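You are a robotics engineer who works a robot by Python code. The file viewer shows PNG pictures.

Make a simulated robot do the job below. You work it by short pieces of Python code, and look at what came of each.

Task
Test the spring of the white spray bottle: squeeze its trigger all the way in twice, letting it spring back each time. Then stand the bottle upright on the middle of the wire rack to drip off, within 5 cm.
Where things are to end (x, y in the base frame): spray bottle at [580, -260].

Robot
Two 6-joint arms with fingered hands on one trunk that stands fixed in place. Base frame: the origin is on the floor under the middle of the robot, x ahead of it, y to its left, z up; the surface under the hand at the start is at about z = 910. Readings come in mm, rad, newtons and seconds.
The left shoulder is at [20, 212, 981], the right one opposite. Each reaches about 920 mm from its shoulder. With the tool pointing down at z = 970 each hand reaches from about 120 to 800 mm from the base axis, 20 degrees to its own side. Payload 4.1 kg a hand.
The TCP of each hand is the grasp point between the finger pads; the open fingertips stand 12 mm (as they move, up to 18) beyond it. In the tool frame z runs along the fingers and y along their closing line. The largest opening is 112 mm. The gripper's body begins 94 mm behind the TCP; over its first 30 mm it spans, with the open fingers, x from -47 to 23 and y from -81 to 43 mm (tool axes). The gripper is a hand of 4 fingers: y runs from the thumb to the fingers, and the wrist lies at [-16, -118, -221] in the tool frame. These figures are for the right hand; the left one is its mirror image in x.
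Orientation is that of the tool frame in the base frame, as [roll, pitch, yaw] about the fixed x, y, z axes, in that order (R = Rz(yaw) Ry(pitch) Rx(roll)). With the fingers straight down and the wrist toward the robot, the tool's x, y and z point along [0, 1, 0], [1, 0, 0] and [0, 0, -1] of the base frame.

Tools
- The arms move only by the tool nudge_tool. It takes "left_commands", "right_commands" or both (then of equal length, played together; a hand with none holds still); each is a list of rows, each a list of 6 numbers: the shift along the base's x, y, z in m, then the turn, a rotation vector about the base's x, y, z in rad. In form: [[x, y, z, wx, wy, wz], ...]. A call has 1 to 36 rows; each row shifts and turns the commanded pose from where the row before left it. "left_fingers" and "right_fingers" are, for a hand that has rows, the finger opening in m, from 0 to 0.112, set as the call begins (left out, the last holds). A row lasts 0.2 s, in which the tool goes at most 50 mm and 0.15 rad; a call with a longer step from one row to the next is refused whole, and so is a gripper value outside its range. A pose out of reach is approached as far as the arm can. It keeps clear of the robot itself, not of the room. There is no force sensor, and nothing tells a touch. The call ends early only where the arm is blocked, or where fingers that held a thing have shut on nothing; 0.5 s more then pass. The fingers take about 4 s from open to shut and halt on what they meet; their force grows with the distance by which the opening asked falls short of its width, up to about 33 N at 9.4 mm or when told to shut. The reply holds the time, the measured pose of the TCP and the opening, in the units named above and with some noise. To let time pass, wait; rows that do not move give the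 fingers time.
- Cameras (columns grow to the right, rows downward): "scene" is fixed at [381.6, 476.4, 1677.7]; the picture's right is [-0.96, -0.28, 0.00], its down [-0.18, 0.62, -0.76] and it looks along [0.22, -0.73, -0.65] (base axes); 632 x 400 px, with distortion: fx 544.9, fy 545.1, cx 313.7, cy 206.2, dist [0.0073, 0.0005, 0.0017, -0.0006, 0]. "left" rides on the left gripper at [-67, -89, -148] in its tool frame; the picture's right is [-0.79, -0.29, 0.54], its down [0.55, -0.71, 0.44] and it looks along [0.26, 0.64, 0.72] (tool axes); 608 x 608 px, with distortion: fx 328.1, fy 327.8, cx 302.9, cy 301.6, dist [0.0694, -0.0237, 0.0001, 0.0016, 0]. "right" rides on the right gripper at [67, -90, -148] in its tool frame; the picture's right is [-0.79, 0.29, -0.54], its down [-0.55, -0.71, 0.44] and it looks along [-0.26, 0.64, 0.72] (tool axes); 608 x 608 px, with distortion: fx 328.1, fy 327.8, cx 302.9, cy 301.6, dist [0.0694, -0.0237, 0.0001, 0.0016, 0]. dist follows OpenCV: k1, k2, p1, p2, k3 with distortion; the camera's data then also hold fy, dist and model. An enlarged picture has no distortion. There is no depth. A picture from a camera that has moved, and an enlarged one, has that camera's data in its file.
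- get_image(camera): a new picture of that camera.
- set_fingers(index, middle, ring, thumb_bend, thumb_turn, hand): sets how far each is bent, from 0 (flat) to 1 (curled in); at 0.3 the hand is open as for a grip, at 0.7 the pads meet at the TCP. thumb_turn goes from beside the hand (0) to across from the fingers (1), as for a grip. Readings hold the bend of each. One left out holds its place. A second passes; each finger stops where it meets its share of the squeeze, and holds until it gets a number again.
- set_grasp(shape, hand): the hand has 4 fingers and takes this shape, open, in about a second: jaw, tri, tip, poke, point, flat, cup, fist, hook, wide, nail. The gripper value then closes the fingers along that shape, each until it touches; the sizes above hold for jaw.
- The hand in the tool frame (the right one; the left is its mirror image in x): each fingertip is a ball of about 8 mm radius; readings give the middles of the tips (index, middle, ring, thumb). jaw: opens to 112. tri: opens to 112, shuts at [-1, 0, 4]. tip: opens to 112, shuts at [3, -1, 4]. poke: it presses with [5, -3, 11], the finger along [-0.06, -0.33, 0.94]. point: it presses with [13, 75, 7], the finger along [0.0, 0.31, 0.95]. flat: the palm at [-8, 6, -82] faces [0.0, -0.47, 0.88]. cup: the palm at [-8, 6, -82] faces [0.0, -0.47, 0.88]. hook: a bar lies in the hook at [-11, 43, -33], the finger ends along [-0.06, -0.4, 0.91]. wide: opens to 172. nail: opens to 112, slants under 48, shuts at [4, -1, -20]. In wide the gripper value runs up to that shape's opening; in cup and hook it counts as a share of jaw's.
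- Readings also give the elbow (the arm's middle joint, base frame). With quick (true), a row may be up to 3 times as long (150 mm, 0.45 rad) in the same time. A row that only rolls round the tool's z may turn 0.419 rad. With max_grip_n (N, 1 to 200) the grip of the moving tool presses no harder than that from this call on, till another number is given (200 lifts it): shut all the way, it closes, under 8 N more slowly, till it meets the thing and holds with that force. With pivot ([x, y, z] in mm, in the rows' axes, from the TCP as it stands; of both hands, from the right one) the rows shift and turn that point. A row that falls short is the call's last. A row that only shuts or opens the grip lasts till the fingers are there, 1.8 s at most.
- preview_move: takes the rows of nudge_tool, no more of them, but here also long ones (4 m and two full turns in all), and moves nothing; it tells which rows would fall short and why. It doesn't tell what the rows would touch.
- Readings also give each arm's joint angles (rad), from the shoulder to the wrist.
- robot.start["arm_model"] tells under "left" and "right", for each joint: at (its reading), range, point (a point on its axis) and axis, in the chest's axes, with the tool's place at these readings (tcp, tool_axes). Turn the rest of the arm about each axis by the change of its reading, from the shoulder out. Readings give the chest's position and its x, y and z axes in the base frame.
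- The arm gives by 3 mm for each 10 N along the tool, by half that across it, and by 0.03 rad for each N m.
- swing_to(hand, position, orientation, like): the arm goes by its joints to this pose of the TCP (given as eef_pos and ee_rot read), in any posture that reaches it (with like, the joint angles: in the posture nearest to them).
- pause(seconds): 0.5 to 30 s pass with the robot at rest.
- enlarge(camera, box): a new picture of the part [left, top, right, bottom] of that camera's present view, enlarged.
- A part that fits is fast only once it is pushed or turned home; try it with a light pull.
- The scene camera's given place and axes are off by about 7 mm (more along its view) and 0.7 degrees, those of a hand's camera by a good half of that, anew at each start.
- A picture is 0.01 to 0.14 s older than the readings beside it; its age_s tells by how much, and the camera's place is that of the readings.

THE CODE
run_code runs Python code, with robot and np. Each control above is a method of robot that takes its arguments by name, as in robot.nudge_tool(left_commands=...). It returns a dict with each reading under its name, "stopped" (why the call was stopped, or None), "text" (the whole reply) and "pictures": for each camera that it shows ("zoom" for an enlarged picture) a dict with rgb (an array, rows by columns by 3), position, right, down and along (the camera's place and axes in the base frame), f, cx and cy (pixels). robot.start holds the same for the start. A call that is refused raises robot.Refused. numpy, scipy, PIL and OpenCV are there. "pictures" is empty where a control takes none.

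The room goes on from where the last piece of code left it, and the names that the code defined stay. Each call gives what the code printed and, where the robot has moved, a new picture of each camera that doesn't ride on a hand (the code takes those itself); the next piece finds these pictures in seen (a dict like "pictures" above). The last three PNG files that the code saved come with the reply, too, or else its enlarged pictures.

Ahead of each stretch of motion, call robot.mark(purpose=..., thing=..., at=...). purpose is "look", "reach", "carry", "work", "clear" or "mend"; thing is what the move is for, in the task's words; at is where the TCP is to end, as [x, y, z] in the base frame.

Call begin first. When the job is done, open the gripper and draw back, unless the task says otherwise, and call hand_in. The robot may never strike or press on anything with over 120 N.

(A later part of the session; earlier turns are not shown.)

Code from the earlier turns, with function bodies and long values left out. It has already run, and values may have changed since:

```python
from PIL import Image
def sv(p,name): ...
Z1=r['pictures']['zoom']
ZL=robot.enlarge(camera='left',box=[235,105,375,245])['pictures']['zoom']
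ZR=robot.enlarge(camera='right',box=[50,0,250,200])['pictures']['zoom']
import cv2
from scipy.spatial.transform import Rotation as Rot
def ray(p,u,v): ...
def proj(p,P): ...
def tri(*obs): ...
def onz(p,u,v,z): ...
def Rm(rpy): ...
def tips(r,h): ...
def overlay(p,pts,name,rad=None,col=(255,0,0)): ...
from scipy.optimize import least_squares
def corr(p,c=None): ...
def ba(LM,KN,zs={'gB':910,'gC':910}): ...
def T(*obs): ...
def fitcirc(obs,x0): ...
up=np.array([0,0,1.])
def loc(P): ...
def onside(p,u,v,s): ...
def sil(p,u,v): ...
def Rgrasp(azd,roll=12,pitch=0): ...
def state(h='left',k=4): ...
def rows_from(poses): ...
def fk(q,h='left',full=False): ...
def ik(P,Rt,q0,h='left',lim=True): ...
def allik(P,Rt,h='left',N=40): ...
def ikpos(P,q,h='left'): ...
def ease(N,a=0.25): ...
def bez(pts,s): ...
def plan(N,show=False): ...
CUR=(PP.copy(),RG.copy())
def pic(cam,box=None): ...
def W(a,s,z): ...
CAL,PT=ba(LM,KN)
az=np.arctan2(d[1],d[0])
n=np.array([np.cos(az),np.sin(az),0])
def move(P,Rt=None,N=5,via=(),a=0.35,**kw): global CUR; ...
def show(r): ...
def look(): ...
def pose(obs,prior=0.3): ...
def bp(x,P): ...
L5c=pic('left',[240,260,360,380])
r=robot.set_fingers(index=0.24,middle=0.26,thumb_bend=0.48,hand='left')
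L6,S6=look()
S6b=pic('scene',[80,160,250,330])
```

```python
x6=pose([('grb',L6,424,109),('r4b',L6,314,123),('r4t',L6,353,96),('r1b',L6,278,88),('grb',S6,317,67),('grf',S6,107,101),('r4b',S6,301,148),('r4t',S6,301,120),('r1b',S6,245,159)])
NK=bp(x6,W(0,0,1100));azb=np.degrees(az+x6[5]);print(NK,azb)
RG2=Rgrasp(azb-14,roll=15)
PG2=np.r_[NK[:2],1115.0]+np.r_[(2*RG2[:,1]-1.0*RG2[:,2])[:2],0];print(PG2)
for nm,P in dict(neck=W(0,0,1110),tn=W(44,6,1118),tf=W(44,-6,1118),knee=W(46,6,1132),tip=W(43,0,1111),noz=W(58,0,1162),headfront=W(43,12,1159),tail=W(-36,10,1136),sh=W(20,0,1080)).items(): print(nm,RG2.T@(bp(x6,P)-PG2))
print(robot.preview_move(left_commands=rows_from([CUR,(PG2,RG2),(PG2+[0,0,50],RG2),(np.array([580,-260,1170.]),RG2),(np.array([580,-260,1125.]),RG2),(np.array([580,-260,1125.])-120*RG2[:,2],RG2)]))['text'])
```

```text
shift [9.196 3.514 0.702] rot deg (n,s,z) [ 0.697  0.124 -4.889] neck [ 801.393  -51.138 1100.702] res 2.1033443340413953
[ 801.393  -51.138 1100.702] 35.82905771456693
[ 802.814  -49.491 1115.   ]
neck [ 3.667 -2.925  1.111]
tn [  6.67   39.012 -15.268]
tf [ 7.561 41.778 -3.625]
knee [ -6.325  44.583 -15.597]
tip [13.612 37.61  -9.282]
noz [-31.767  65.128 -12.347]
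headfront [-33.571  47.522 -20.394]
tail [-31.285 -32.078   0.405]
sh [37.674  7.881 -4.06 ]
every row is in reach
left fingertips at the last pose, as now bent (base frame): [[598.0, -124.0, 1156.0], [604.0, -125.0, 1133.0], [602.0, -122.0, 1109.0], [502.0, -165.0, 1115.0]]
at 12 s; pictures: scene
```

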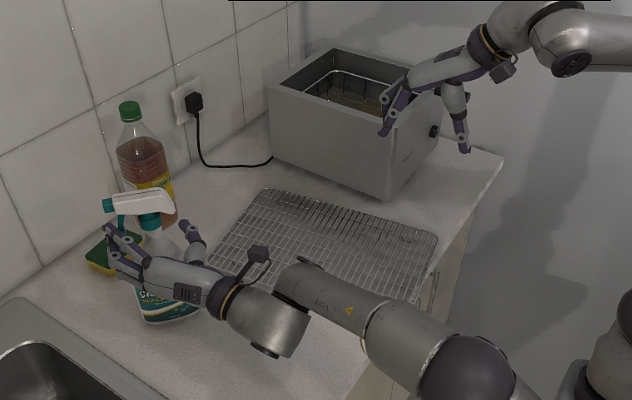

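```python
RG2=Rgrasp(azb-13,roll=14)
PG2=np.r_[NK[:2],1118.3]+np.r_[(2*RG2[:,1]-2.0*RG2[:,2])[:2],0]
robot.mark(purpose='mend',thing='white spray bottle',at=[float(v) for v in PG2])
r=move(PG2,RG2,N=5)
L7,S7=look()
```

```text
None 13.5 [803.9, -47.5, 1118.5] roterr [ 0.     0.003 -0.001] 97.7 [0.24, 0.26, 0.3, 0.58, 0.99] [[-13.1, 73.3, -0.1], [11.1, 71.9, 4.3], [33.0, 63.7, -0.4], [0.4, -39.1, 3.6]]
[[  78.2  -16.3 1148.8]
 [  81.1  -21.8 1124.9]
 [  79.9  -16.5 1101.7]
 [ -23.7   12.9 1108.7]]
at 14 s; pictures: scene, a.png, b.png
```

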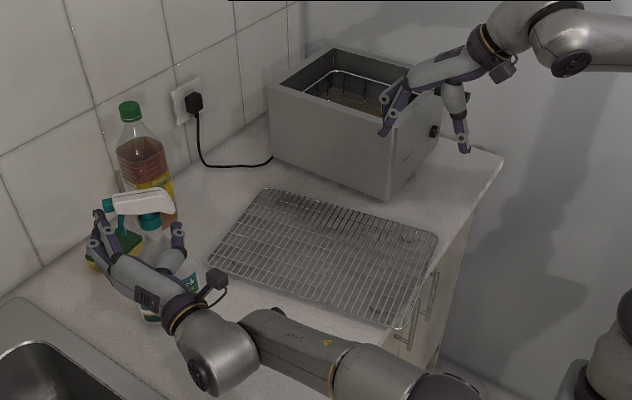

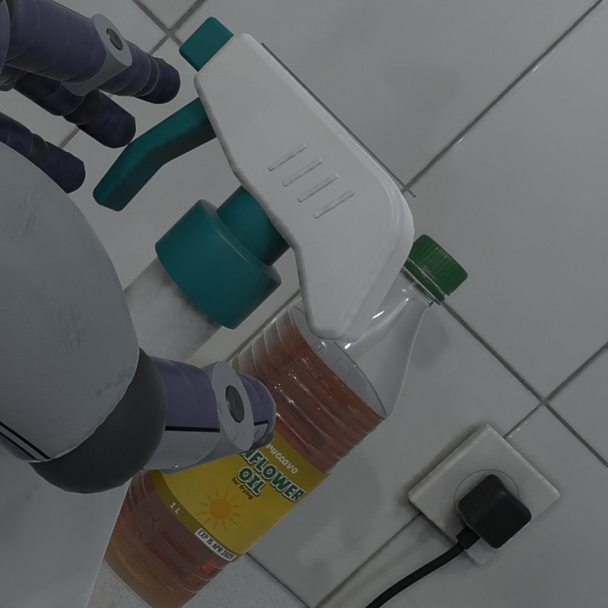

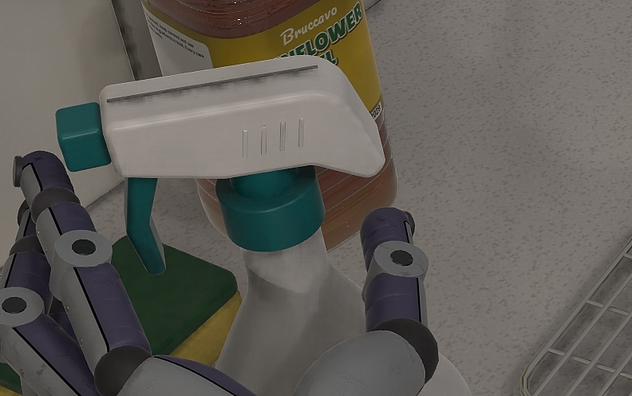

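```python
x7=pose([('grb',L7,414,196),('grf',L7,262,44),('r4b',L7,315,217),('r4t',L7,354,193),('r1b',L7,269,169),('grb',S7,317,67),('grf',S7,107,101),('r4b',S7,301,148),('r4t',S7,301,120),('r1b',S7,245,159)])
Rt=Rm(r['left_ee_rot']);Pt=np.array(r['left_eef_pos'])
for nm,P in dict(neck=W(0,0,1110),tip=W(43,0,1111)).items(): print(nm,Rt.T@(bp(x7,P)-Pt))
robot.mark(purpose='reach',thing='white spray bottle',at=[float(v) for v in PG2])
r=robot.set_fingers(index=0.33,middle=0.33,ring=0.7,thumb_bend=0.62,hand='left');show(r)
L8,S8=look()
```

```text
shift [10.496  4.805  0.315] rot deg (n,s,z) [ 1.314 -0.183 -5.038] neck [ 801.536  -49.311 1100.315] res 2.8123429693222874
neck [ 7.266 -4.728  0.998]
tip [16.253 36.224 -8.604]
None 14.8 [803.2, -47.7, 1117.4] roterr [0.001 0.001 0.001] 72.2 [0.26, 0.33, 0.62, 0.51, 0.99] [[-13.3, 69.0, 0.6], [10.8, 59.3, 5.1], [30.1, 17.6, 1.8], [-4.6, -17.5, 3.3]]
[[  73.3  -15.2 1147. ]
 [  68.5  -18.4 1121.2]
 [  35.4   -4.2 1092.4]
 [  -5.4    7.3 1117.6]]
at 15 s; pictures: scene, a.png, b.png
```

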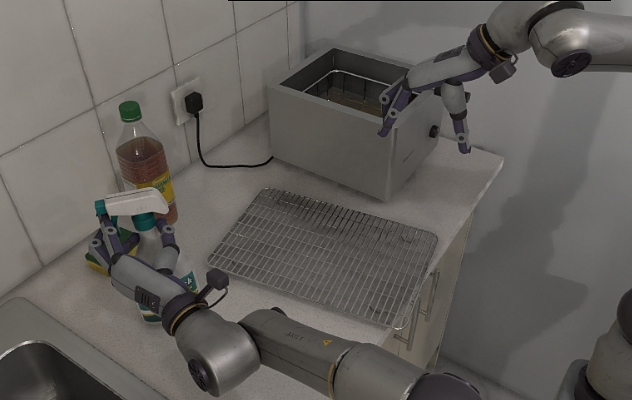

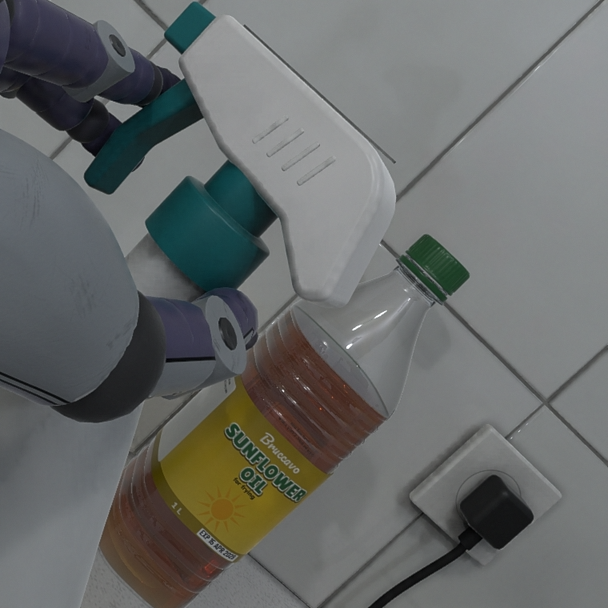

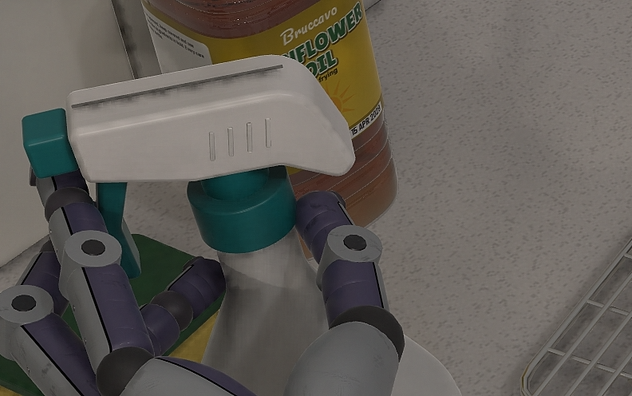

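```python
x8=pose([('grb',L8,394,162),('grf',L8,245,26),('r4b',L8,298,184),('r4t',L8,335,159),('r1b',L8,254,141),('grb',S8,282,66),('grf',S8,73,106),('r4b',S8,268,147),('r4t',S8,267,119),('r1b',S8,213,160)])
Rt=Rm(r['left_ee_rot']);Pt=np.array(r['left_eef_pos'])
for nm,P in dict(neck=W(0,0,1110),tn=W(44,6,1118),knee=W(46,6,1132),t42=W(43,6,1142),tip=W(43,0,1111),noz=W(58,8,1162),headfront=W(43,12,1159),tail=W(-36,10,1136)).items(): print(nm,Rt.T@(bp(x8,P)-Pt))
sv(pic('left',[210,220,330,340]),'a.png');sv(pic('scene',[70,190,175,280]),'b.png');sv(pic('right',[60,0,260,200]),'c.png')
```

```text
shift [18.034  3.591  2.461] rot deg (n,s,z) [ 1.399  1.853 -5.217] neck [ 808.041  -45.314 1102.461] res 2.586743129976867
neck [ 6.193  4.399 -0.16 ]
tn [  9.864  46.659 -15.543]
knee [ -3.048  52.423 -15.791]
t42 [-13.458  52.385 -14.998]
tip [16.761 45.018 -9.565]
noz [-28.795  71.598 -19.964]
headfront [-30.229  55.866 -20.622]
tail [-29.17  -24.222  -1.679]
at 15 s; pictures: a.png, b.png, c.png
```

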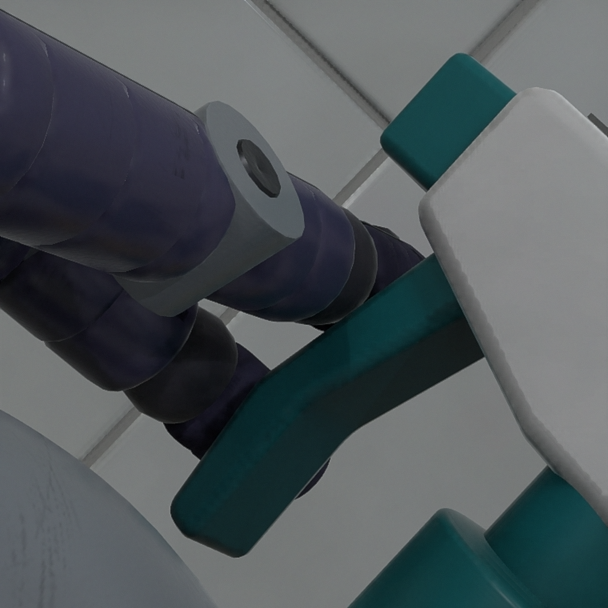

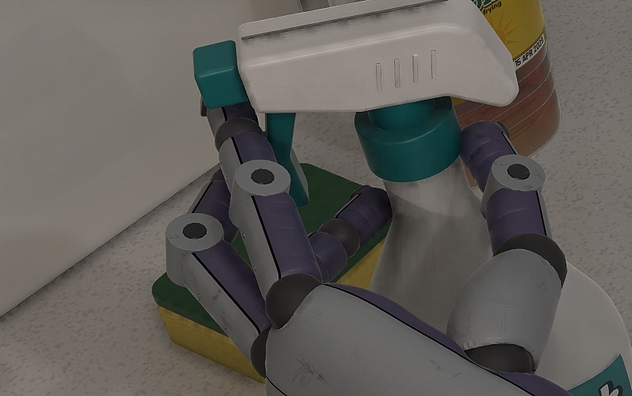

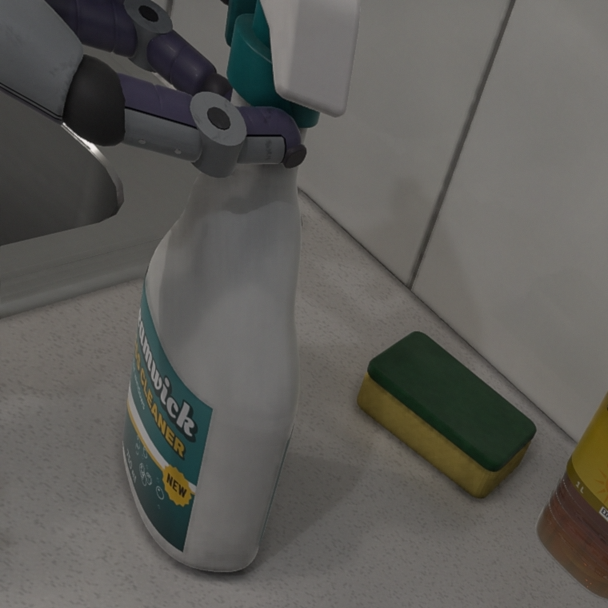

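```python
robot.mark(purpose='work',thing='trigger of the white spray bottle',at=[float(v) for v in PG2])
r=robot.set_fingers(index=0.75,middle=0.75,hand='left');show(r)
L9,S9=look();sv(pic('right',[60,0,260,200]),'c.png')
```

```text
None 16.1 [803.4, -46.8, 1119.5] roterr [-0.002 -0.     0.003] 58.9 [0.44, 0.49, 0.72, 0.52, 0.99] [[-10.7, 40.2, 8.2], [11.3, 37.5, 5.5], [29.1, 4.4, -1.4], [-2.8, -33.1, 2.0]]
[[  45.8  -13.4 1139.6]
 [  49.1  -11.6 1117.6]
 [  24.7    3.3 1092.3]
 [ -18.3   13.6 1114.2]]
at 17 s; pictures: scene, a.png, b.png, c.png
```

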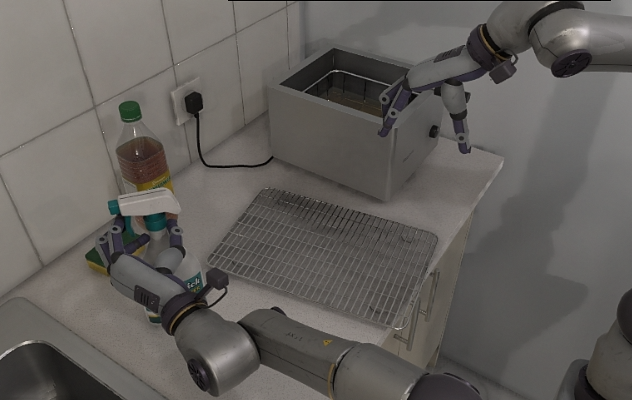

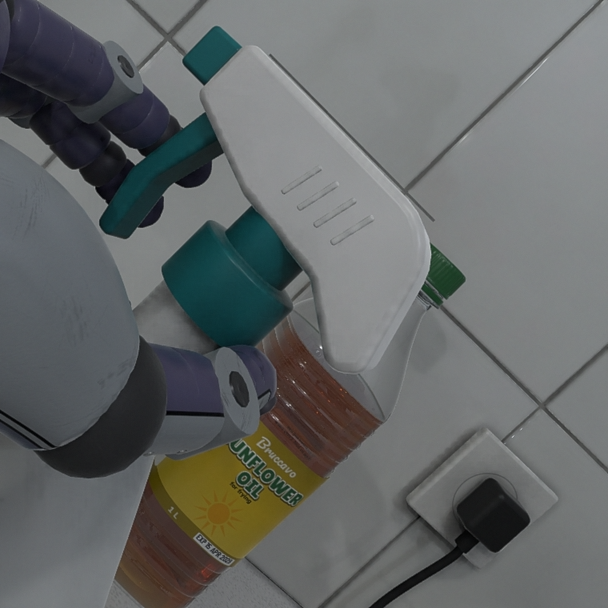

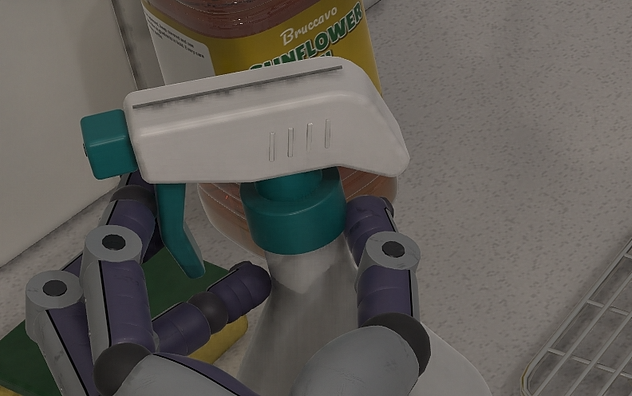

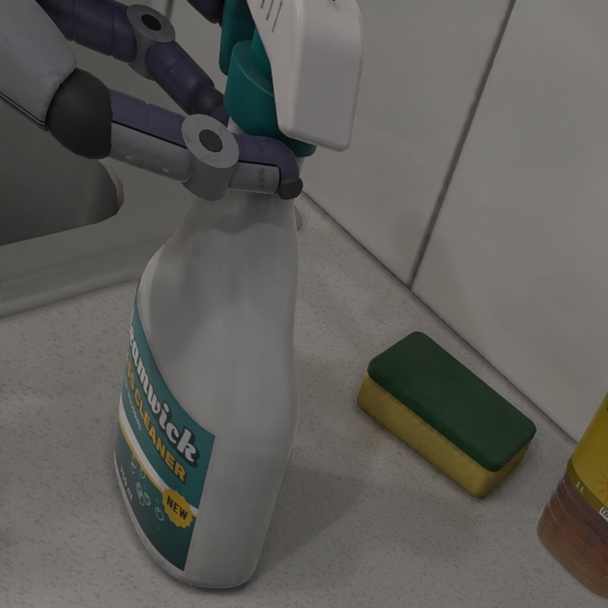

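```python
x9=pose([('grb',L9,434,220),('grf',L9,270,55),('r4b',L9,332,243),('r4t',L9,373,217),('r1b',L9,283,191),('grb',S9,342,68),('grf',S9,133,106),('r4b',S9,327,148),('r4t',S9,328,120),('r1b',S9,271,161)])
def inb(x,P): c0=W(0,0,1100);return loc(c0+Rot.from_rotvec(x[3:]).as_matrix().T@(P-c0-x[:3]))
def onb(x,p,u,v,s):
    o,d=ray(corr(p),u,v);a=inb(x,o);b=inb(x,o+d)-a;return a+b*(s-a[1])/b[1]
print('rest',onb(x7,S7,157,274,6),onb(x7,L7,93,194,6),'now',onb(x9,S9,197,278,6),onb(x9,L9,100,224,6))
robot.mark(purpose='mend',thing='trigger of the white spray bottle',at=[float(v) for v in PG2])
r=robot.set_grasp(shape='tri',hand='left');show(r)
L10,S10=look()
```

```text
shift [3.435 8.726 0.132] rot deg (n,s,z) [ 1.113 -0.341 -2.424] neck [ 793.626  -50.945 1100.132] res 2.4931823791301895
rest [  40.32     6.    1112.433] [  42.051    6.    1112.19 ] now [  35.636    6.    1111.278] [  38.151    6.    1110.925]
None 17.4 [803.2, -48.1, 1117.7] roterr [ 0. -0.  0.] 106.5 [0.3, 0.31, 0.91, 0.34, 0.98] [[-11.4, 62.3, 4.6], [11.3, 63.3, 4.2], [26.9, -19.5, -39.1], [0.1, -62.7, 2.3]]
[[  66.   -17.4 1143.9]
 [  72.3  -19.  1122.1]
 [  12.7   45.7 1086.9]
 [ -46.    21.1 1102.4]]
at 17 s; pictures: scene, a.png, b.png
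```

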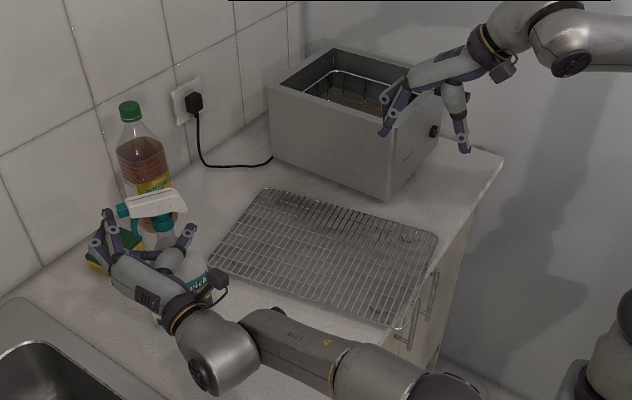

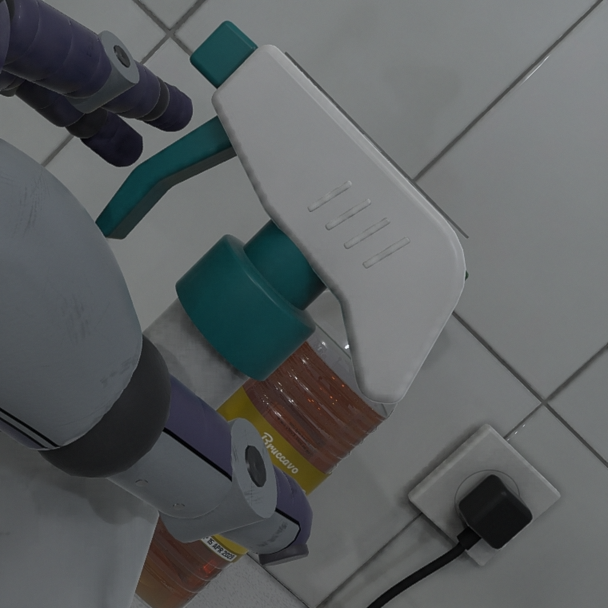

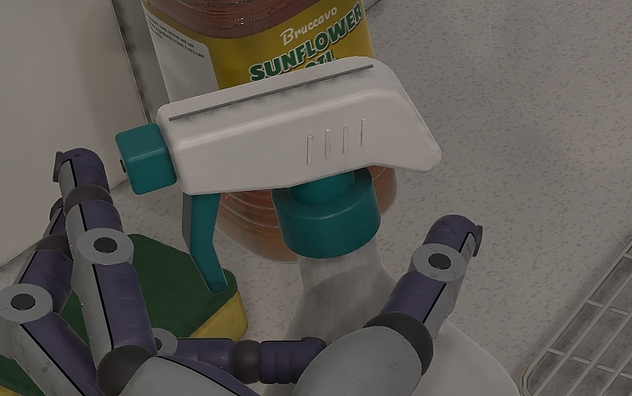

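```python
L10,S10=look()
x10=pose([('grb',L10,467,237),('grf',L10,286,53),('r4b',L10,364,267),('r4t',L10,409,241),('r1b',L10,308,209),('grb',S10,372,66),('grf',S10,169,119),('r4b',S10,362,147),('r4t',S10,363,119),('r1b',S10,308,165)])
Rt=Rm(r['left_ee_rot']);Pt=np.array(r['left_eef_pos'])
KP=dict(neck=W(0,0,1110),tn=W(44,6,1118),tf=W(44,-6,1118),knee=W(46,6,1132),tip=W(43,0,1111),noz=W(58,8,1162),tail=W(-36,10,1136))
for nm,P in KP.items(): print(nm,Rt.T@(bp(x10,P)-Pt))
sv(pic('right',[60,0,260,200]),'c.png')
```

```text
shift [-5.725 12.036 -0.896] rot deg (n,s,z) [-0.062 -0.486  4.663] neck [ 784.524  -54.412 1099.104] res 2.627985377473351
neck [  3.556 -21.239  -1.414]
tn [  4.725  17.92  -23.802]
tf [  5.82   22.385 -12.718]
knee [ -8.453  22.995 -24.546]
tip [ 11.862  17.614 -17.888]
noz [-35.212  40.057 -30.942]
tail [-30.401 -51.203   3.184]
at 17 s; pictures: a.png, b.png, c.png
```

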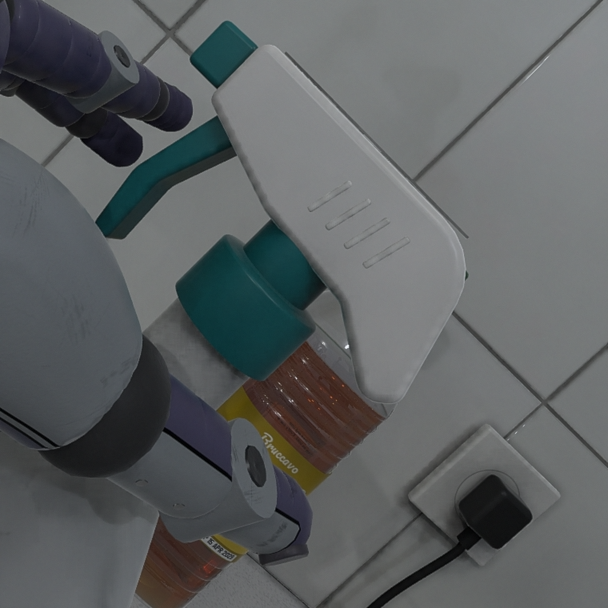

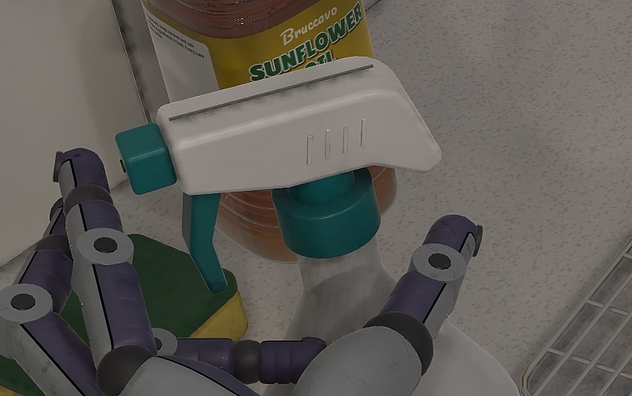

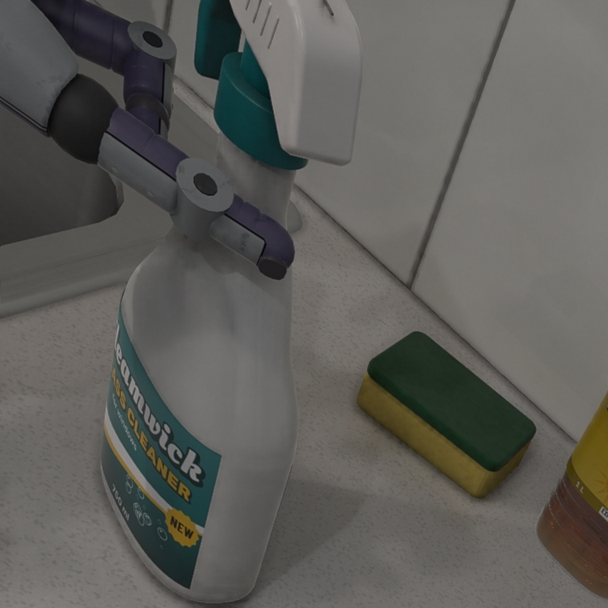

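```python
NK=bp(x10,W(0,0,1110));azb=np.degrees(az+x10[5])
RG3=Rgrasp(azb-13,roll=14)
PG3=np.r_[NK[:2],1118.0]+np.r_[(6*RG3[:,1]-1.5*RG3[:,2])[:2],0];print(PG3)
robot.mark(purpose='mend',thing='trigger of the white spray bottle',at=[float(v) for v in PG3])
r=move(PG3,RG3,N=4)
robot.mark(purpose='work',thing='trigger of the white spray bottle',at=[float(v) for v in PG3])
r=robot.nudge_tool(left_commands=[[0]*6],left_fingers=0.0);show(r)
L11,S11=look();sv(pic('right',[60,0,260,200]),'c.png')
```

```text
[ 788.568  -50.077 1118.   ]
stopped in row 1 (left hand): the held thing left the tool; the commanded pose is now the measured one 17.9 [802.7, -48.7, 1117.9] roterr [ 0.001  0.    -0.154] 111.5 [0.3, 0.3, 0.93, 0.3, 0.97] [[-12.2, 62.7, 4.1], [11.3, 63.3, 4.2], [26.7, -20.7, -45.8], [0.2, -64.3, 1.5]]
[[  65.9  -16.5 1144.9]
 [  71.8  -18.4 1122.3]
 [  12.3   52.3 1087. ]
 [ -48.2   21.5 1102.1]]
None 22.0 [802.9, -49.1, 1118.0] roterr [ 0.004  0.    -0.158] 14.8 [0.73, 0.75, 0.99, 0.61, 1.0] [[-6.0, 4.8, -0.6], [11.4, -4.3, -0.9], [27.4, -24.4, -55.6], [-1.6, -10.9, -0.9]]
[[  14.9    3.7 1125. ]
 [  10.6    5.4 1105.9]
 [  12.1   62.3 1085.7]
 [   1.5    8.2 1116.9]]
at 22 s; pictures: scene, a.png, b.png, c.png
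```

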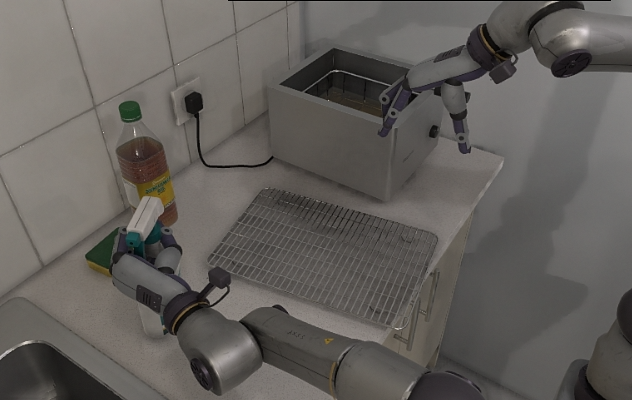

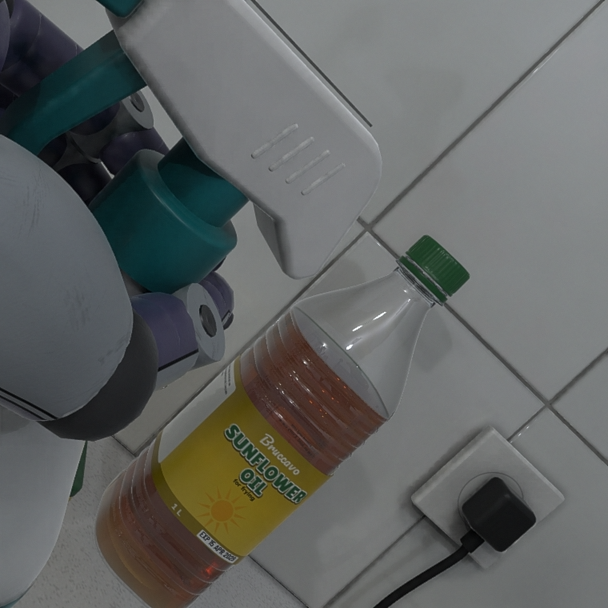

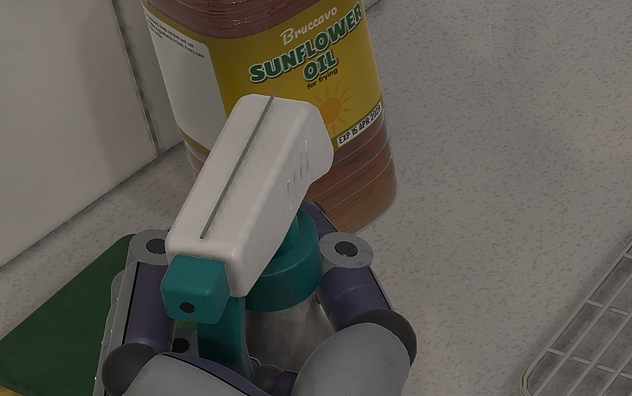

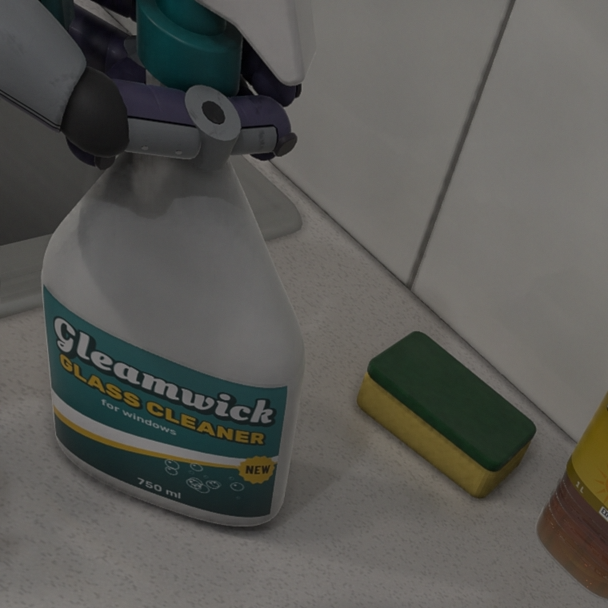

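```python
def pose(obs,x0=None,tilt=0.3):
    c0=W(0,0,1100)
    def res(x):
        Rb=Rot.from_rotvec(x[3:]).as_matrix()
        return np.r_[np.concatenate([proj(corr(p),c0+x[:3]+Rb@(PT[k]-c0))[0]-[u,v] for k,p,u,v in obs])/1.5,Rb[:2,2]/tilt]
    s=least_squares(res,np.zeros(6) if x0 is None else x0);Rb=Rot.from_rotvec(s.x[3:]).as_matrix();h=Rb@n
    print('neck',c0+s.x[:3],'heading',np.degrees(np.arctan2(h[1],h[0])).round(1),'up',Rb[:,2],'base',bp(s.x,W(0,0,910)),'res',(np.abs(s.fun).max()*1.5).round(1));return s.x
def heading(x): h=Rot.from_rotvec(x[3:]).as_matrix()@n;return np.degrees(np.arctan2(h[1],h[0]))
R11=pic('right',[60,0,260,200])
x11=pose([('grb',L11,372,126),('r4b',L11,303,193),('r4t',L11,344,165),('r1b',L11,252,156),('grb',S11,272,98),('grf',S11,202,238),('r4t',S11,304,144),('new',R11,257,473)])
Rt=Rm(r['left_ee_rot']);Pt=np.array(r['left_eef_pos']);CUR=(Pt.copy(),Rt.copy())
for nm,P in KP.items(): print(nm,Rt.T@(bp(x11,P)-Pt))
NK=bp(x11,W(0,0,1110));q=np.array(r['left_joint angles'])
for a in (-10,0,10,23,40,55,70,80,90,100):
    Rr=Rgrasp(a,14);qq,e=ik(np.r_[NK[:2],1118]+4*Rr[:,1]-3*Rr[:,2],Rr,q);print(a,qq,round(e,3),fk(qq,full=True)[2][[3,5]].round().tolist())
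sv(pic('scene',[80,160,250,350]),'a.png');sv(pic('left'),'b.png')
```

```text
neck [ 789.993  -25.017 1102.631] heading 100.1 up [-0.111  0.071  0.991] base [811.118 -38.442 914.287] res 5.0
neck [  4.651  -4.314 -28.295]
tn [  2.377  -0.045 -73.157]
tf [  4.078  11.541 -70.535]
knee [-11.04    2.72  -76.672]
tip [  9.936   4.366 -70.089]
noz [-38.949   8.24  -92.118]
tail [-27.467 -16.695   1.49 ]
-10 [-0.049  1.35   0.     0.437 -1.603 -0.958  2.621] 0.12 [[391.0, 211.0, 1031.0], [686.0, 207.0, 1071.0]]
0 [-0.074  1.265  0.     0.623 -1.479 -0.86   2.439] 0.0 [[385.0, 213.0, 1063.0], [682.0, 200.0, 1074.0]]
10 [-0.154  1.057  0.     1.08  -1.021 -0.742  1.931] 0.0 [[358.0, 214.0, 1141.0], [645.0, 178.0, 1074.0]]
23 [-0.262  0.963  0.     1.263 -0.479 -0.674  1.449] 0.0 [[335.0, 195.0, 1182.0], [603.0, 140.0, 1074.0]]
40 [-0.391  0.94   0.     1.275  0.177 -0.707  0.893] 0.0 [[318.0, 162.0, 1202.0], [563.0, 79.0, 1074.0]]
55 [-0.481  0.984  0.     1.174  0.611 -0.846  0.517] 0.0 [[313.0, 129.0, 1199.0], [544.0, 17.0, 1074.0]]
70 [-0.552  1.088  0.     0.968  0.906 -1.034  0.231] 0.0 [[315.0, 89.0, 1176.0], [542.0, -48.0, 1074.0]]
80 [-0.589  1.2    0.     0.737  1.045 -1.159  0.044] 0.0 [[319.0, 59.0, 1145.0], [549.0, -91.0, 1074.0]]
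90 [-0.615  1.406  0.     0.287  1.159 -1.245 -0.234] 0.0 [[325.0, 18.0, 1079.0], [565.0, -131.0, 1074.0]]
100 [-0.628  1.525  0.     0.035  1.18  -1.295 -0.39 ] 0.107 [[322.0, -1.0, 1038.0], [564.0, -144.0, 1071.0]]
at 22 s; pictures: a.png, b.png
```

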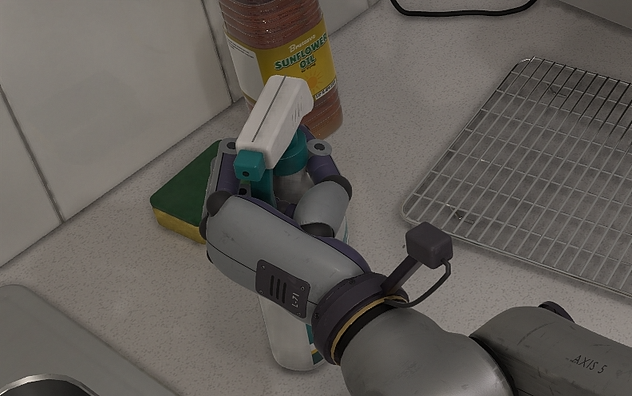

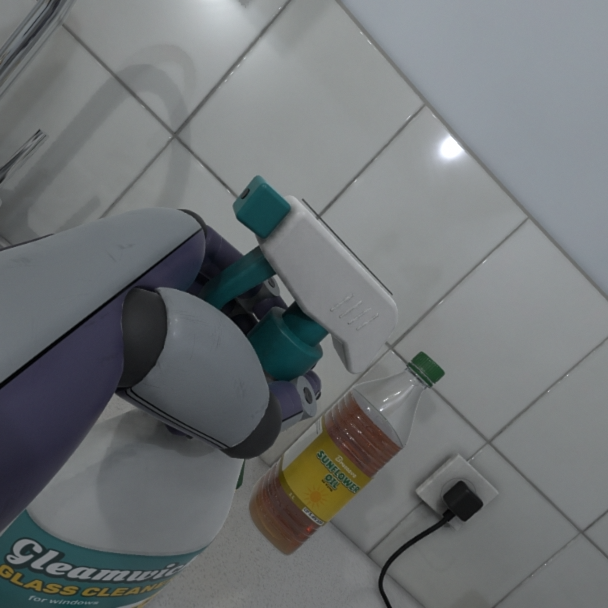

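```python
Pt9=np.array([803.4,-46.8,1119.5]);Rt9=RG2
for nm,P in dict(neck=W(0,0,1110),tn=W(40,6,1118),tf=W(40,-6,1118),in_=W(41.5,6,1140),if_=W(41.5,-6,1140),tip=W(38,0,1111)).items(): print(nm,Rt9.T@(bp(x9,P)-Pt9))
P,e=T((S9,113,242),(L9,126,66));print('index pip 0.44',Rt9.T@(P-Pt9),e)
P,e=T((S11,155,246),(L11,137,102));print('index pip 0.73',Rt.T@(P-Pt),e)
print('middle pip',Rt9.T@(onz(corr(S9),54,288,1129.5)-Pt9))
Image.fromarray(cv2.resize(np.clip(L9['rgb'][60:300,40:280]*2.0,0,255).astype(np.uint8),None,fx=3,fy=3,interpolation=cv2.INTER_CUBIC)).save('a.png')
Image.fromarray(cv2.resize(np.clip(S9['rgb'][140:396,0:300]*1.8,0,255).astype(np.uint8),None,fx=2.5,fy=2.5,interpolation=cv2.INTER_CUBIC)).save('b.png')
sv(pic('scene',[115,190,185,260]),'c.png')
```

```text
neck [  6.523 -12.569   0.231]
tn [  7.373  25.301 -16.051]
tf [ 8.375 28.349 -4.488]
in_ [-13.628  32.025 -16.004]
if_ [-12.626  35.072  -4.441]
tip [14.209 23.26  -9.879]
index pip 0.44 [-21.401  43.373 -38.462] [0.5, 0.5]
index pip 0.73 [-18.903  33.058 -36.543] [0.5, 0.5]
middle pip [  5.072  61.679 -34.125]
at 22 s; pictures: a.png, b.png, c.png
```

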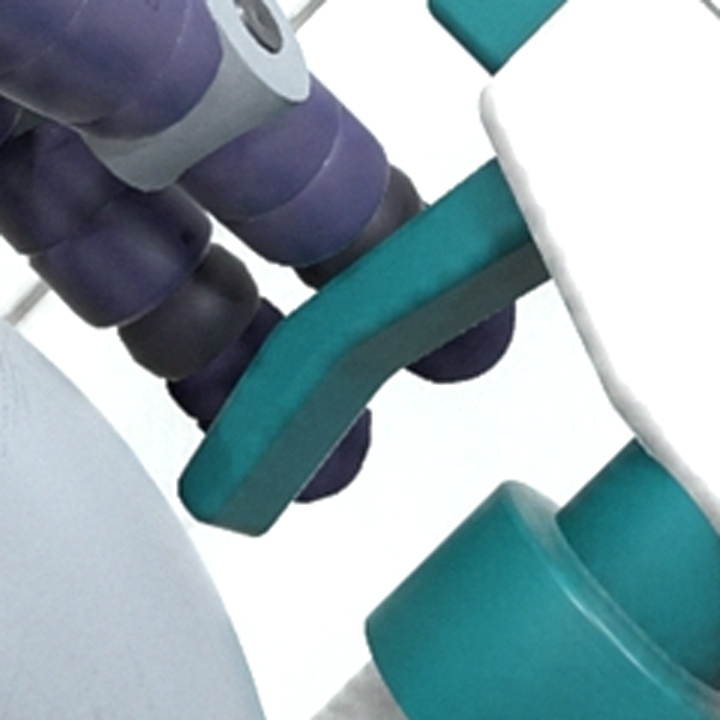

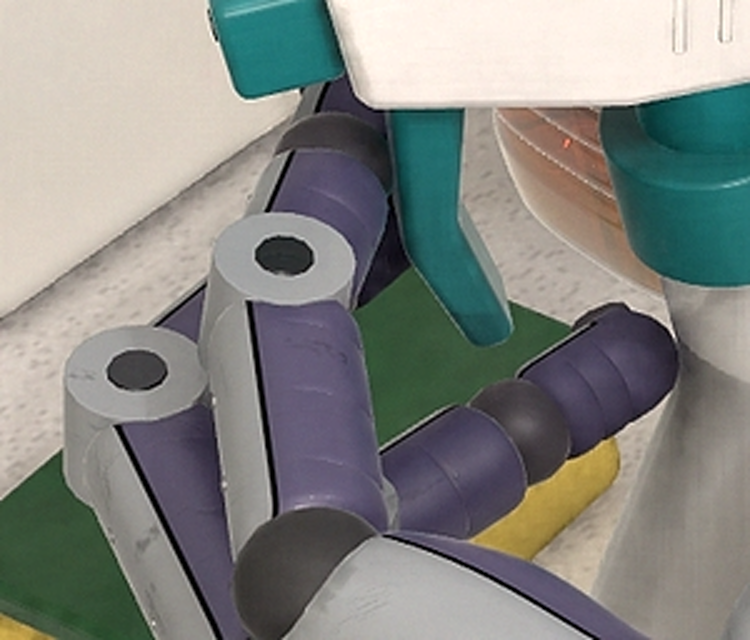

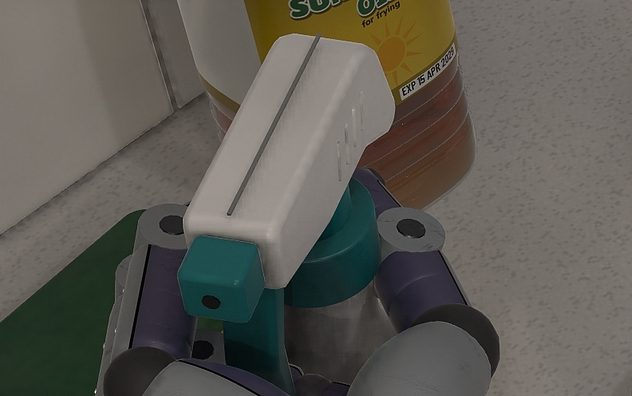

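```python
def move(P,Rt=None,N=5,via=(),a=0.35,**kw):
    global CUR,r
    P0,R0_=CUR;Rt=R0_ if Rt is None else Rt;w=Rot.from_matrix(Rt@R0_.T).as_rotvec()
    poses=[(bez([P0,*via,P],s),Rot.from_rotvec(w*s).as_matrix()@R0_) for s in ease(N,a)]
    r=robot.nudge_tool(left_commands=rows_from(poses),**kw);CUR=(np.array(P,float),Rt.copy());show(r)
    if r['stopped']:
        CUR=(np.array(r['left_eef_pos']),Rm(r['left_ee_rot']));raise RuntimeError(r['stopped'])
    return r
def Rz(d): return Rot.from_rotvec([0,0,np.radians(d)]).as_matrix()
u=Rot.from_rotvec(x11[3:]).as_matrix()[:,2];Rc=Rz(-30)@Rot.from_rotvec(np.cross(u,up)).as_matrix()
NKn=np.array([755,-30,1110+12.])
P4=NKn+Rc@(CUR[0]-NK);R4=Rc@CUR[1];print(P4,ik(P4,R4,q))
Rr=Rgrasp(72,14);print(ik(np.r_[NKn[:2],1118]+4*Rr[:,1]-3*Rr[:,2],Rr,q))
t=robot.preview_move(left_commands=rows_from([CUR,(P4,R4)]))['text'];print(t);assert t.startswith('every')
robot.mark(purpose='mend',thing='white spray bottle',at=[float(v) for v in P4-[0,0,12]])
r=move(P4,R4,N=10,via=[CUR[0]+[0,0,18]])
L12=pic('left',[200,170,520,490]);sv(L12,'a.png');S12=pic('scene',[80,170,280,370]);sv(S12,'b.png');R12=pic('right',[20,0,240,220]);sv(R12,'c.png')
```

```text
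[ 754.976  -58.92  1124.108] (array([-0.11 ,  1.163,  0.   ,  0.753, -1.667, -0.874,  2.549]), np.float64(4.3622575447848975e-14))
(array([-0.602,  1.037,  0.   ,  1.111,  0.923, -1.155,  0.272]), np.float64(1.0005502561519138e-12))
every row is in reach
left fingertips at the last pose, as now bent (base frame): [[758.0, -59.0, 1131.0], [753.0, -55.0, 1113.0], [743.0, 3.0, 1100.0], [744.0, -56.0, 1124.0]]
None 24.5 [755.5, -57.5, 1122.2] roterr [-0.01   0.004 -0.003] 2.8 [0.73, 0.77, 1.0, 0.63, 1.0] [[-5.5, -0.3, 1.8], [10.6, -10.3, -1.1], [28.2, -24.5, -62.5], [-1.2, -10.6, -0.5]]
[[ -32.3   28.  1127.4]
 [ -33.6   36.4 1110.2]
 [   5.7   87.  1096.8]
 [ -36.5   36.9 1121.7]]
at 24 s; pictures: scene, a.png, b.png, c.png
```

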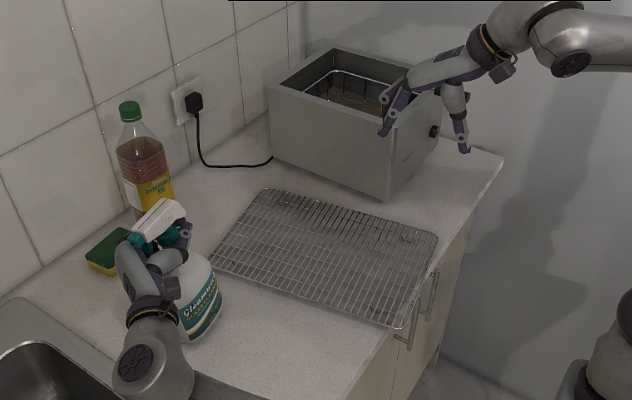

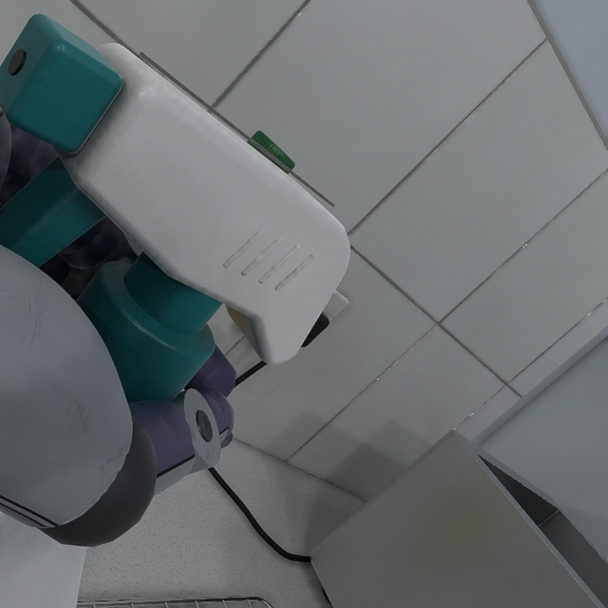

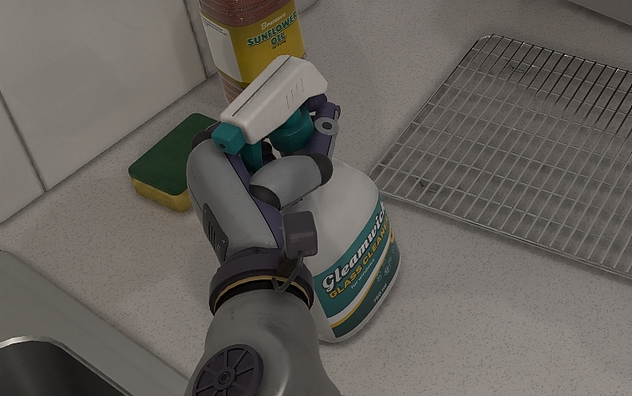

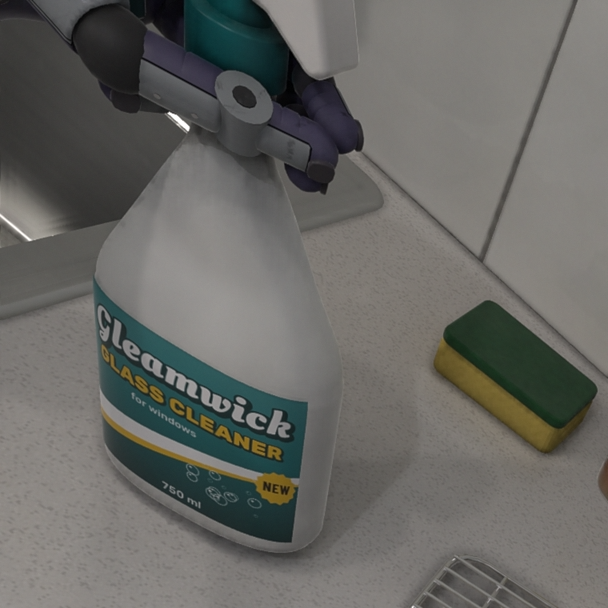

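```python
for k,o in dict(ltr=[(Z1,398,250),(ZL,455,385),(ZR,267,443)],lbr=[(Z1,413,326),(ZL,533,503),(ZR,234,576)],ml=[(Z1,354,357),(ZL,438,531),(ZR,171,485)]).items():
    PT[k],e=T(*o);print(k,loc(PT[k]),e)
x12=pose([('grb',L12,334,205),('grf',L12,140,54),('r4b',L12,276,290),('r4t',L12,313,255),('r1b',L12,224,266),('grb',S12,289,58),('grf',S12,235,113),('new',R12,275,489),('ltr',R12,308,402),('lbr',R12,294,543),('ml',R12,183,497),('ml',S12,372,301)],x0=x11)
Rt=Rm(r['left_ee_rot']);Pt=np.array(r['left_eef_pos'])
for nm,P in KP.items(): print(nm,Rt.T@(bp(x12,P)-Pt))
rim=[W(50*np.cos(t),29*np.sin(t),911) for t in np.linspace(0,2*np.pi,24)]
print(np.array([bp(x12,P)[2] for P in rim]).round())
```

```text
ltr [ -48.543   15.453 1009.729] [0.7, 0.4, 0.5]
lbr [-48.419  15.383 923.431] [0.5, 0.6, 0.1]
ml [  0.035  30.714 930.061] [0.4, 0.8, 1.0]
neck [ 755.793  -25.088 1107.903] heading 80.8 up [0.039 0.093 0.995] base [748.297 -42.749 918.874] res 8.7
neck [  7.022  -4.672 -32.556]
tn [  7.109  -8.901 -77.479]
tf [  9.354   2.876 -76.981]
knee [ -5.945  -6.212 -82.209]
tip [ 14.758  -4.357 -74.865]
noz [-32.731  -2.391 -99.984]
tail [-27.124  -9.606  -2.863]
[915. 915. 916. 917. 918. 920. 921. 922. 923. 924. 925. 925. 925. 924. 923. 922. 921. 920. 918. 917. 916. 915. 915. 915.]
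at 24 s; pictures: none, as the robot has not moved
```

```python
def pose(obs,x0=None,tilt=0.3):
    c0=W(0,0,1100)
    def res(x):
        Rb=Rot.from_rotvec(x[3:6]).as_matrix();o=[]
        for k,p,u,v in obs:
            P=c0+x[:3]+Rb@(PT[k]-c0)+(x[6:] if p['cam']=='left' else 0);dd=(P-p['position'])@p['along']
            o.append((proj(corr(p),P)[0]-[u,v])/np.hypot(1.2,0.4*p['f']/dd))
        return np.r_[np.concatenate(o),Rb[:2,2]/tilt,x[6:]/1.2]
    s=least_squares(res,np.r_[np.zeros(6) if x0 is None else x0,0,0,0]);x=s.x[:6];Rb=Rot.from_rotvec(x[3:]).as_matrix()
    print('neck',c0+x[:3],'heading',heading(x).round(1),'up',Rb[:,2],'base',bp(x,W(0,0,910)),'res',np.abs(s.fun).max().round(1),'off',s.x[6:]);return x
x12=pose([('grb',L12,334,205),('grf',L12,140,54),('r4b',L12,276,290),('r4t',L12,313,255),('r1b',L12,224,266),('grb',S12,289,58),('grf',S12,235,113),('new',R12,275,489),('ltr',R12,308,402),('lbr',R12,294,543),('ml',R12,183,497),('ml',S12,372,301)],x0=x11)
u=Rot.from_rotvec(x12[3:]).as_matrix()[:,2];Rc=Rz(-3)@Rot.from_rotvec(np.cross(u,up)).as_matrix()
B=bp(x12,W(0,0,910));Bn=np.r_[B[:2],908.5]
P5=Bn+Rc@(CUR[0]-B);R5=Rc@CUR[1];print(P5,ik(P5,R5,np.array(r['left_joint angles'])))
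t=robot.preview_move(left_commands=rows_from([CUR,(P5,R5)]))['text'];print(t);assert t.startswith('every')
robot.mark(purpose='mend',thing='white spray bottle',at=[float(v) for v in P5])
r=move(P5,R5,N=6)
L13=pic('left',[200,170,520,490]);sv(L13,'a.png');S13=pic('scene',[80,170,280,370]);sv(S13,'b.png');R13=pic('right',[20,0,240,220]);sv(R13,'c.png')
```

```text
neck [ 757.206  -25.414 1105.329] heading 81.3 up [0.034 0.085 0.996] base [750.783 -41.494 916.12 ] res 5.1 off [-0.811  0.647  2.547]
[ 746.152  -76.247 1114.294] (array([-0.116,  1.233,  0.   ,  0.584, -1.834, -0.918,  2.659]), np.float64(1.4860174482757668e-14))
every row is in reach
left fingertips at the last pose, as now bent (base frame): [[744.0, -78.0, 1120.0], [739.0, -70.0, 1102.0], [739.0, -5.0, 1095.0], [735.0, -73.0, 1113.0]]
None 26.2 [745.6, -74.9, 1114.1] roterr [-0.003  0.005 -0.001] 2.8 [0.73, 0.77, 1.0, 0.63, 1.0] [[-6.0, -0.8, 2.3], [10.6, -10.3, -1.1], [28.2, -24.5, -62.5], [0.4, -11.4, -0.5]]
[[ -52.4   21.2 1119.3]
 [ -51.    30.4 1102.2]
 [  -8.3   79.3 1094.6]
 [ -54.9   31.1 1111.7]]
at 26 s; pictures: scene, a.png, b.png, c.png
```

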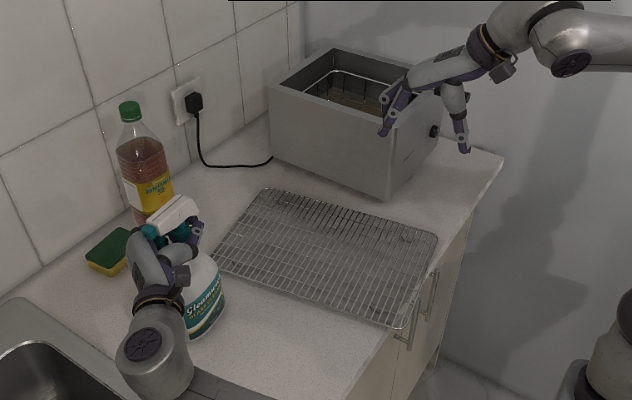

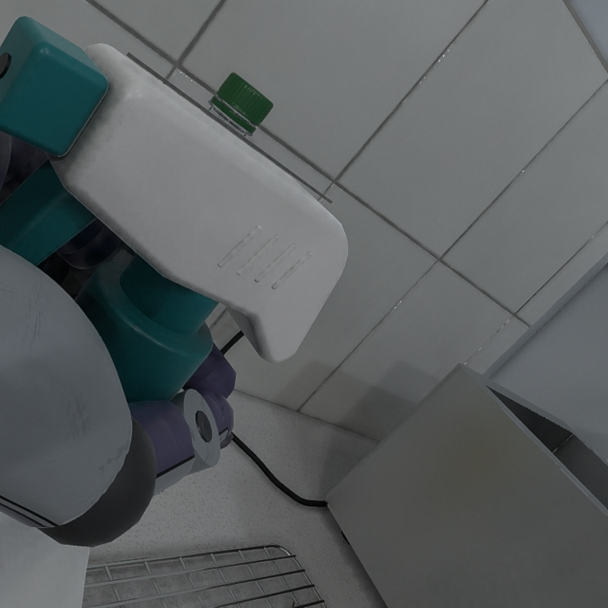

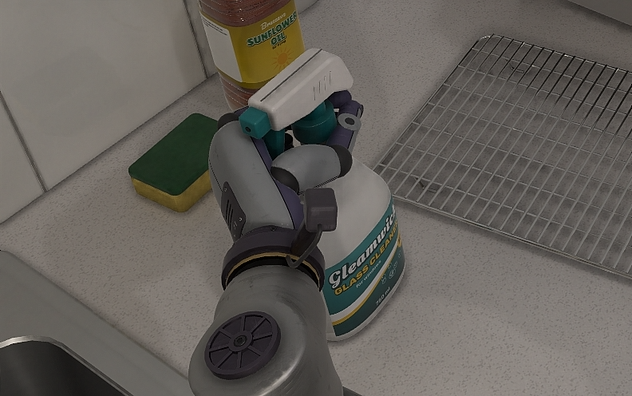

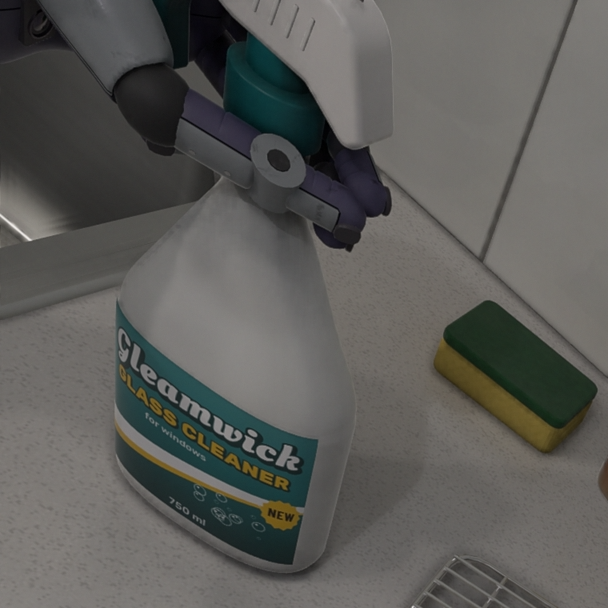

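```python
x13=pose([('grb',L13,331,202),('grf',L13,127,54),('r4b',L13,273,288),('r4t',L13,311,252),('r1b',L13,219,265),('grb',S13,320,51),('grf',S13,262,100),('new',R13,280,516),('ltr',R13,319,439),('lbr',R13,293,564),('ml',R13,187,512),('ml',S13,381,299),('r4b',R13,304,50),('r4t',R13,315,21)],x0=x12)
x13b=pose([('grb',S13,320,51),('grf',S13,262,100),('new',R13,280,516),('ltr',R13,319,439),('lbr',R13,293,564),('ml',R13,187,512),('ml',S13,381,299),('r4b',R13,304,50),('r4t',R13,315,21)],x0=x12)
```

```text
neck [ 748.466  -41.122 1101.316] heading 78.5 up [0.011 0.028 1.   ] base [746.41  -46.363 911.4  ] res 2.9 off [0.717 0.369 1.377]
neck [ 748.349  -40.963 1101.229] heading 79.0 up [0.011 0.027 1.   ] base [746.333 -46.024 911.307] res 2.8 off [0. 0. 0.]
at 26 s; pictures: none, as the robot has not moved
```

```python
r=robot.nudge_tool(left_commands=[[0]*6],left_fingers=0.112);show(r)
if r['stopped']: CUR=(np.array(r['left_eef_pos']),Rm(r['left_ee_rot']))
L14=pic('left',[200,170,520,490]);sv(L14,'a.png');S14=pic('scene',[120,175,260,263]);sv(S14,'b.png');R14=pic('right',[20,0,240,220]);sv(R14,'c.png')
```

```text
None 28.3 [745.7, -74.9, 1113.7] roterr [-0.003  0.005 -0.001] 112.0 [0.3, 0.3, 0.93, 0.3, 0.97] [[-12.1, 63.3, 3.7], [10.5, 63.8, 5.1], [27.9, -21.2, -44.9], [-0.4, -63.9, 2.0]]
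[[ -16.9  -29.7 1136.4]
 [ -11.6  -31.5 1114.4]
 [ -19.7   65.7 1091.7]
 [ -88.2   70.5 1101.8]]
at 28 s; pictures: scene, a.png, b.png, c.png
```

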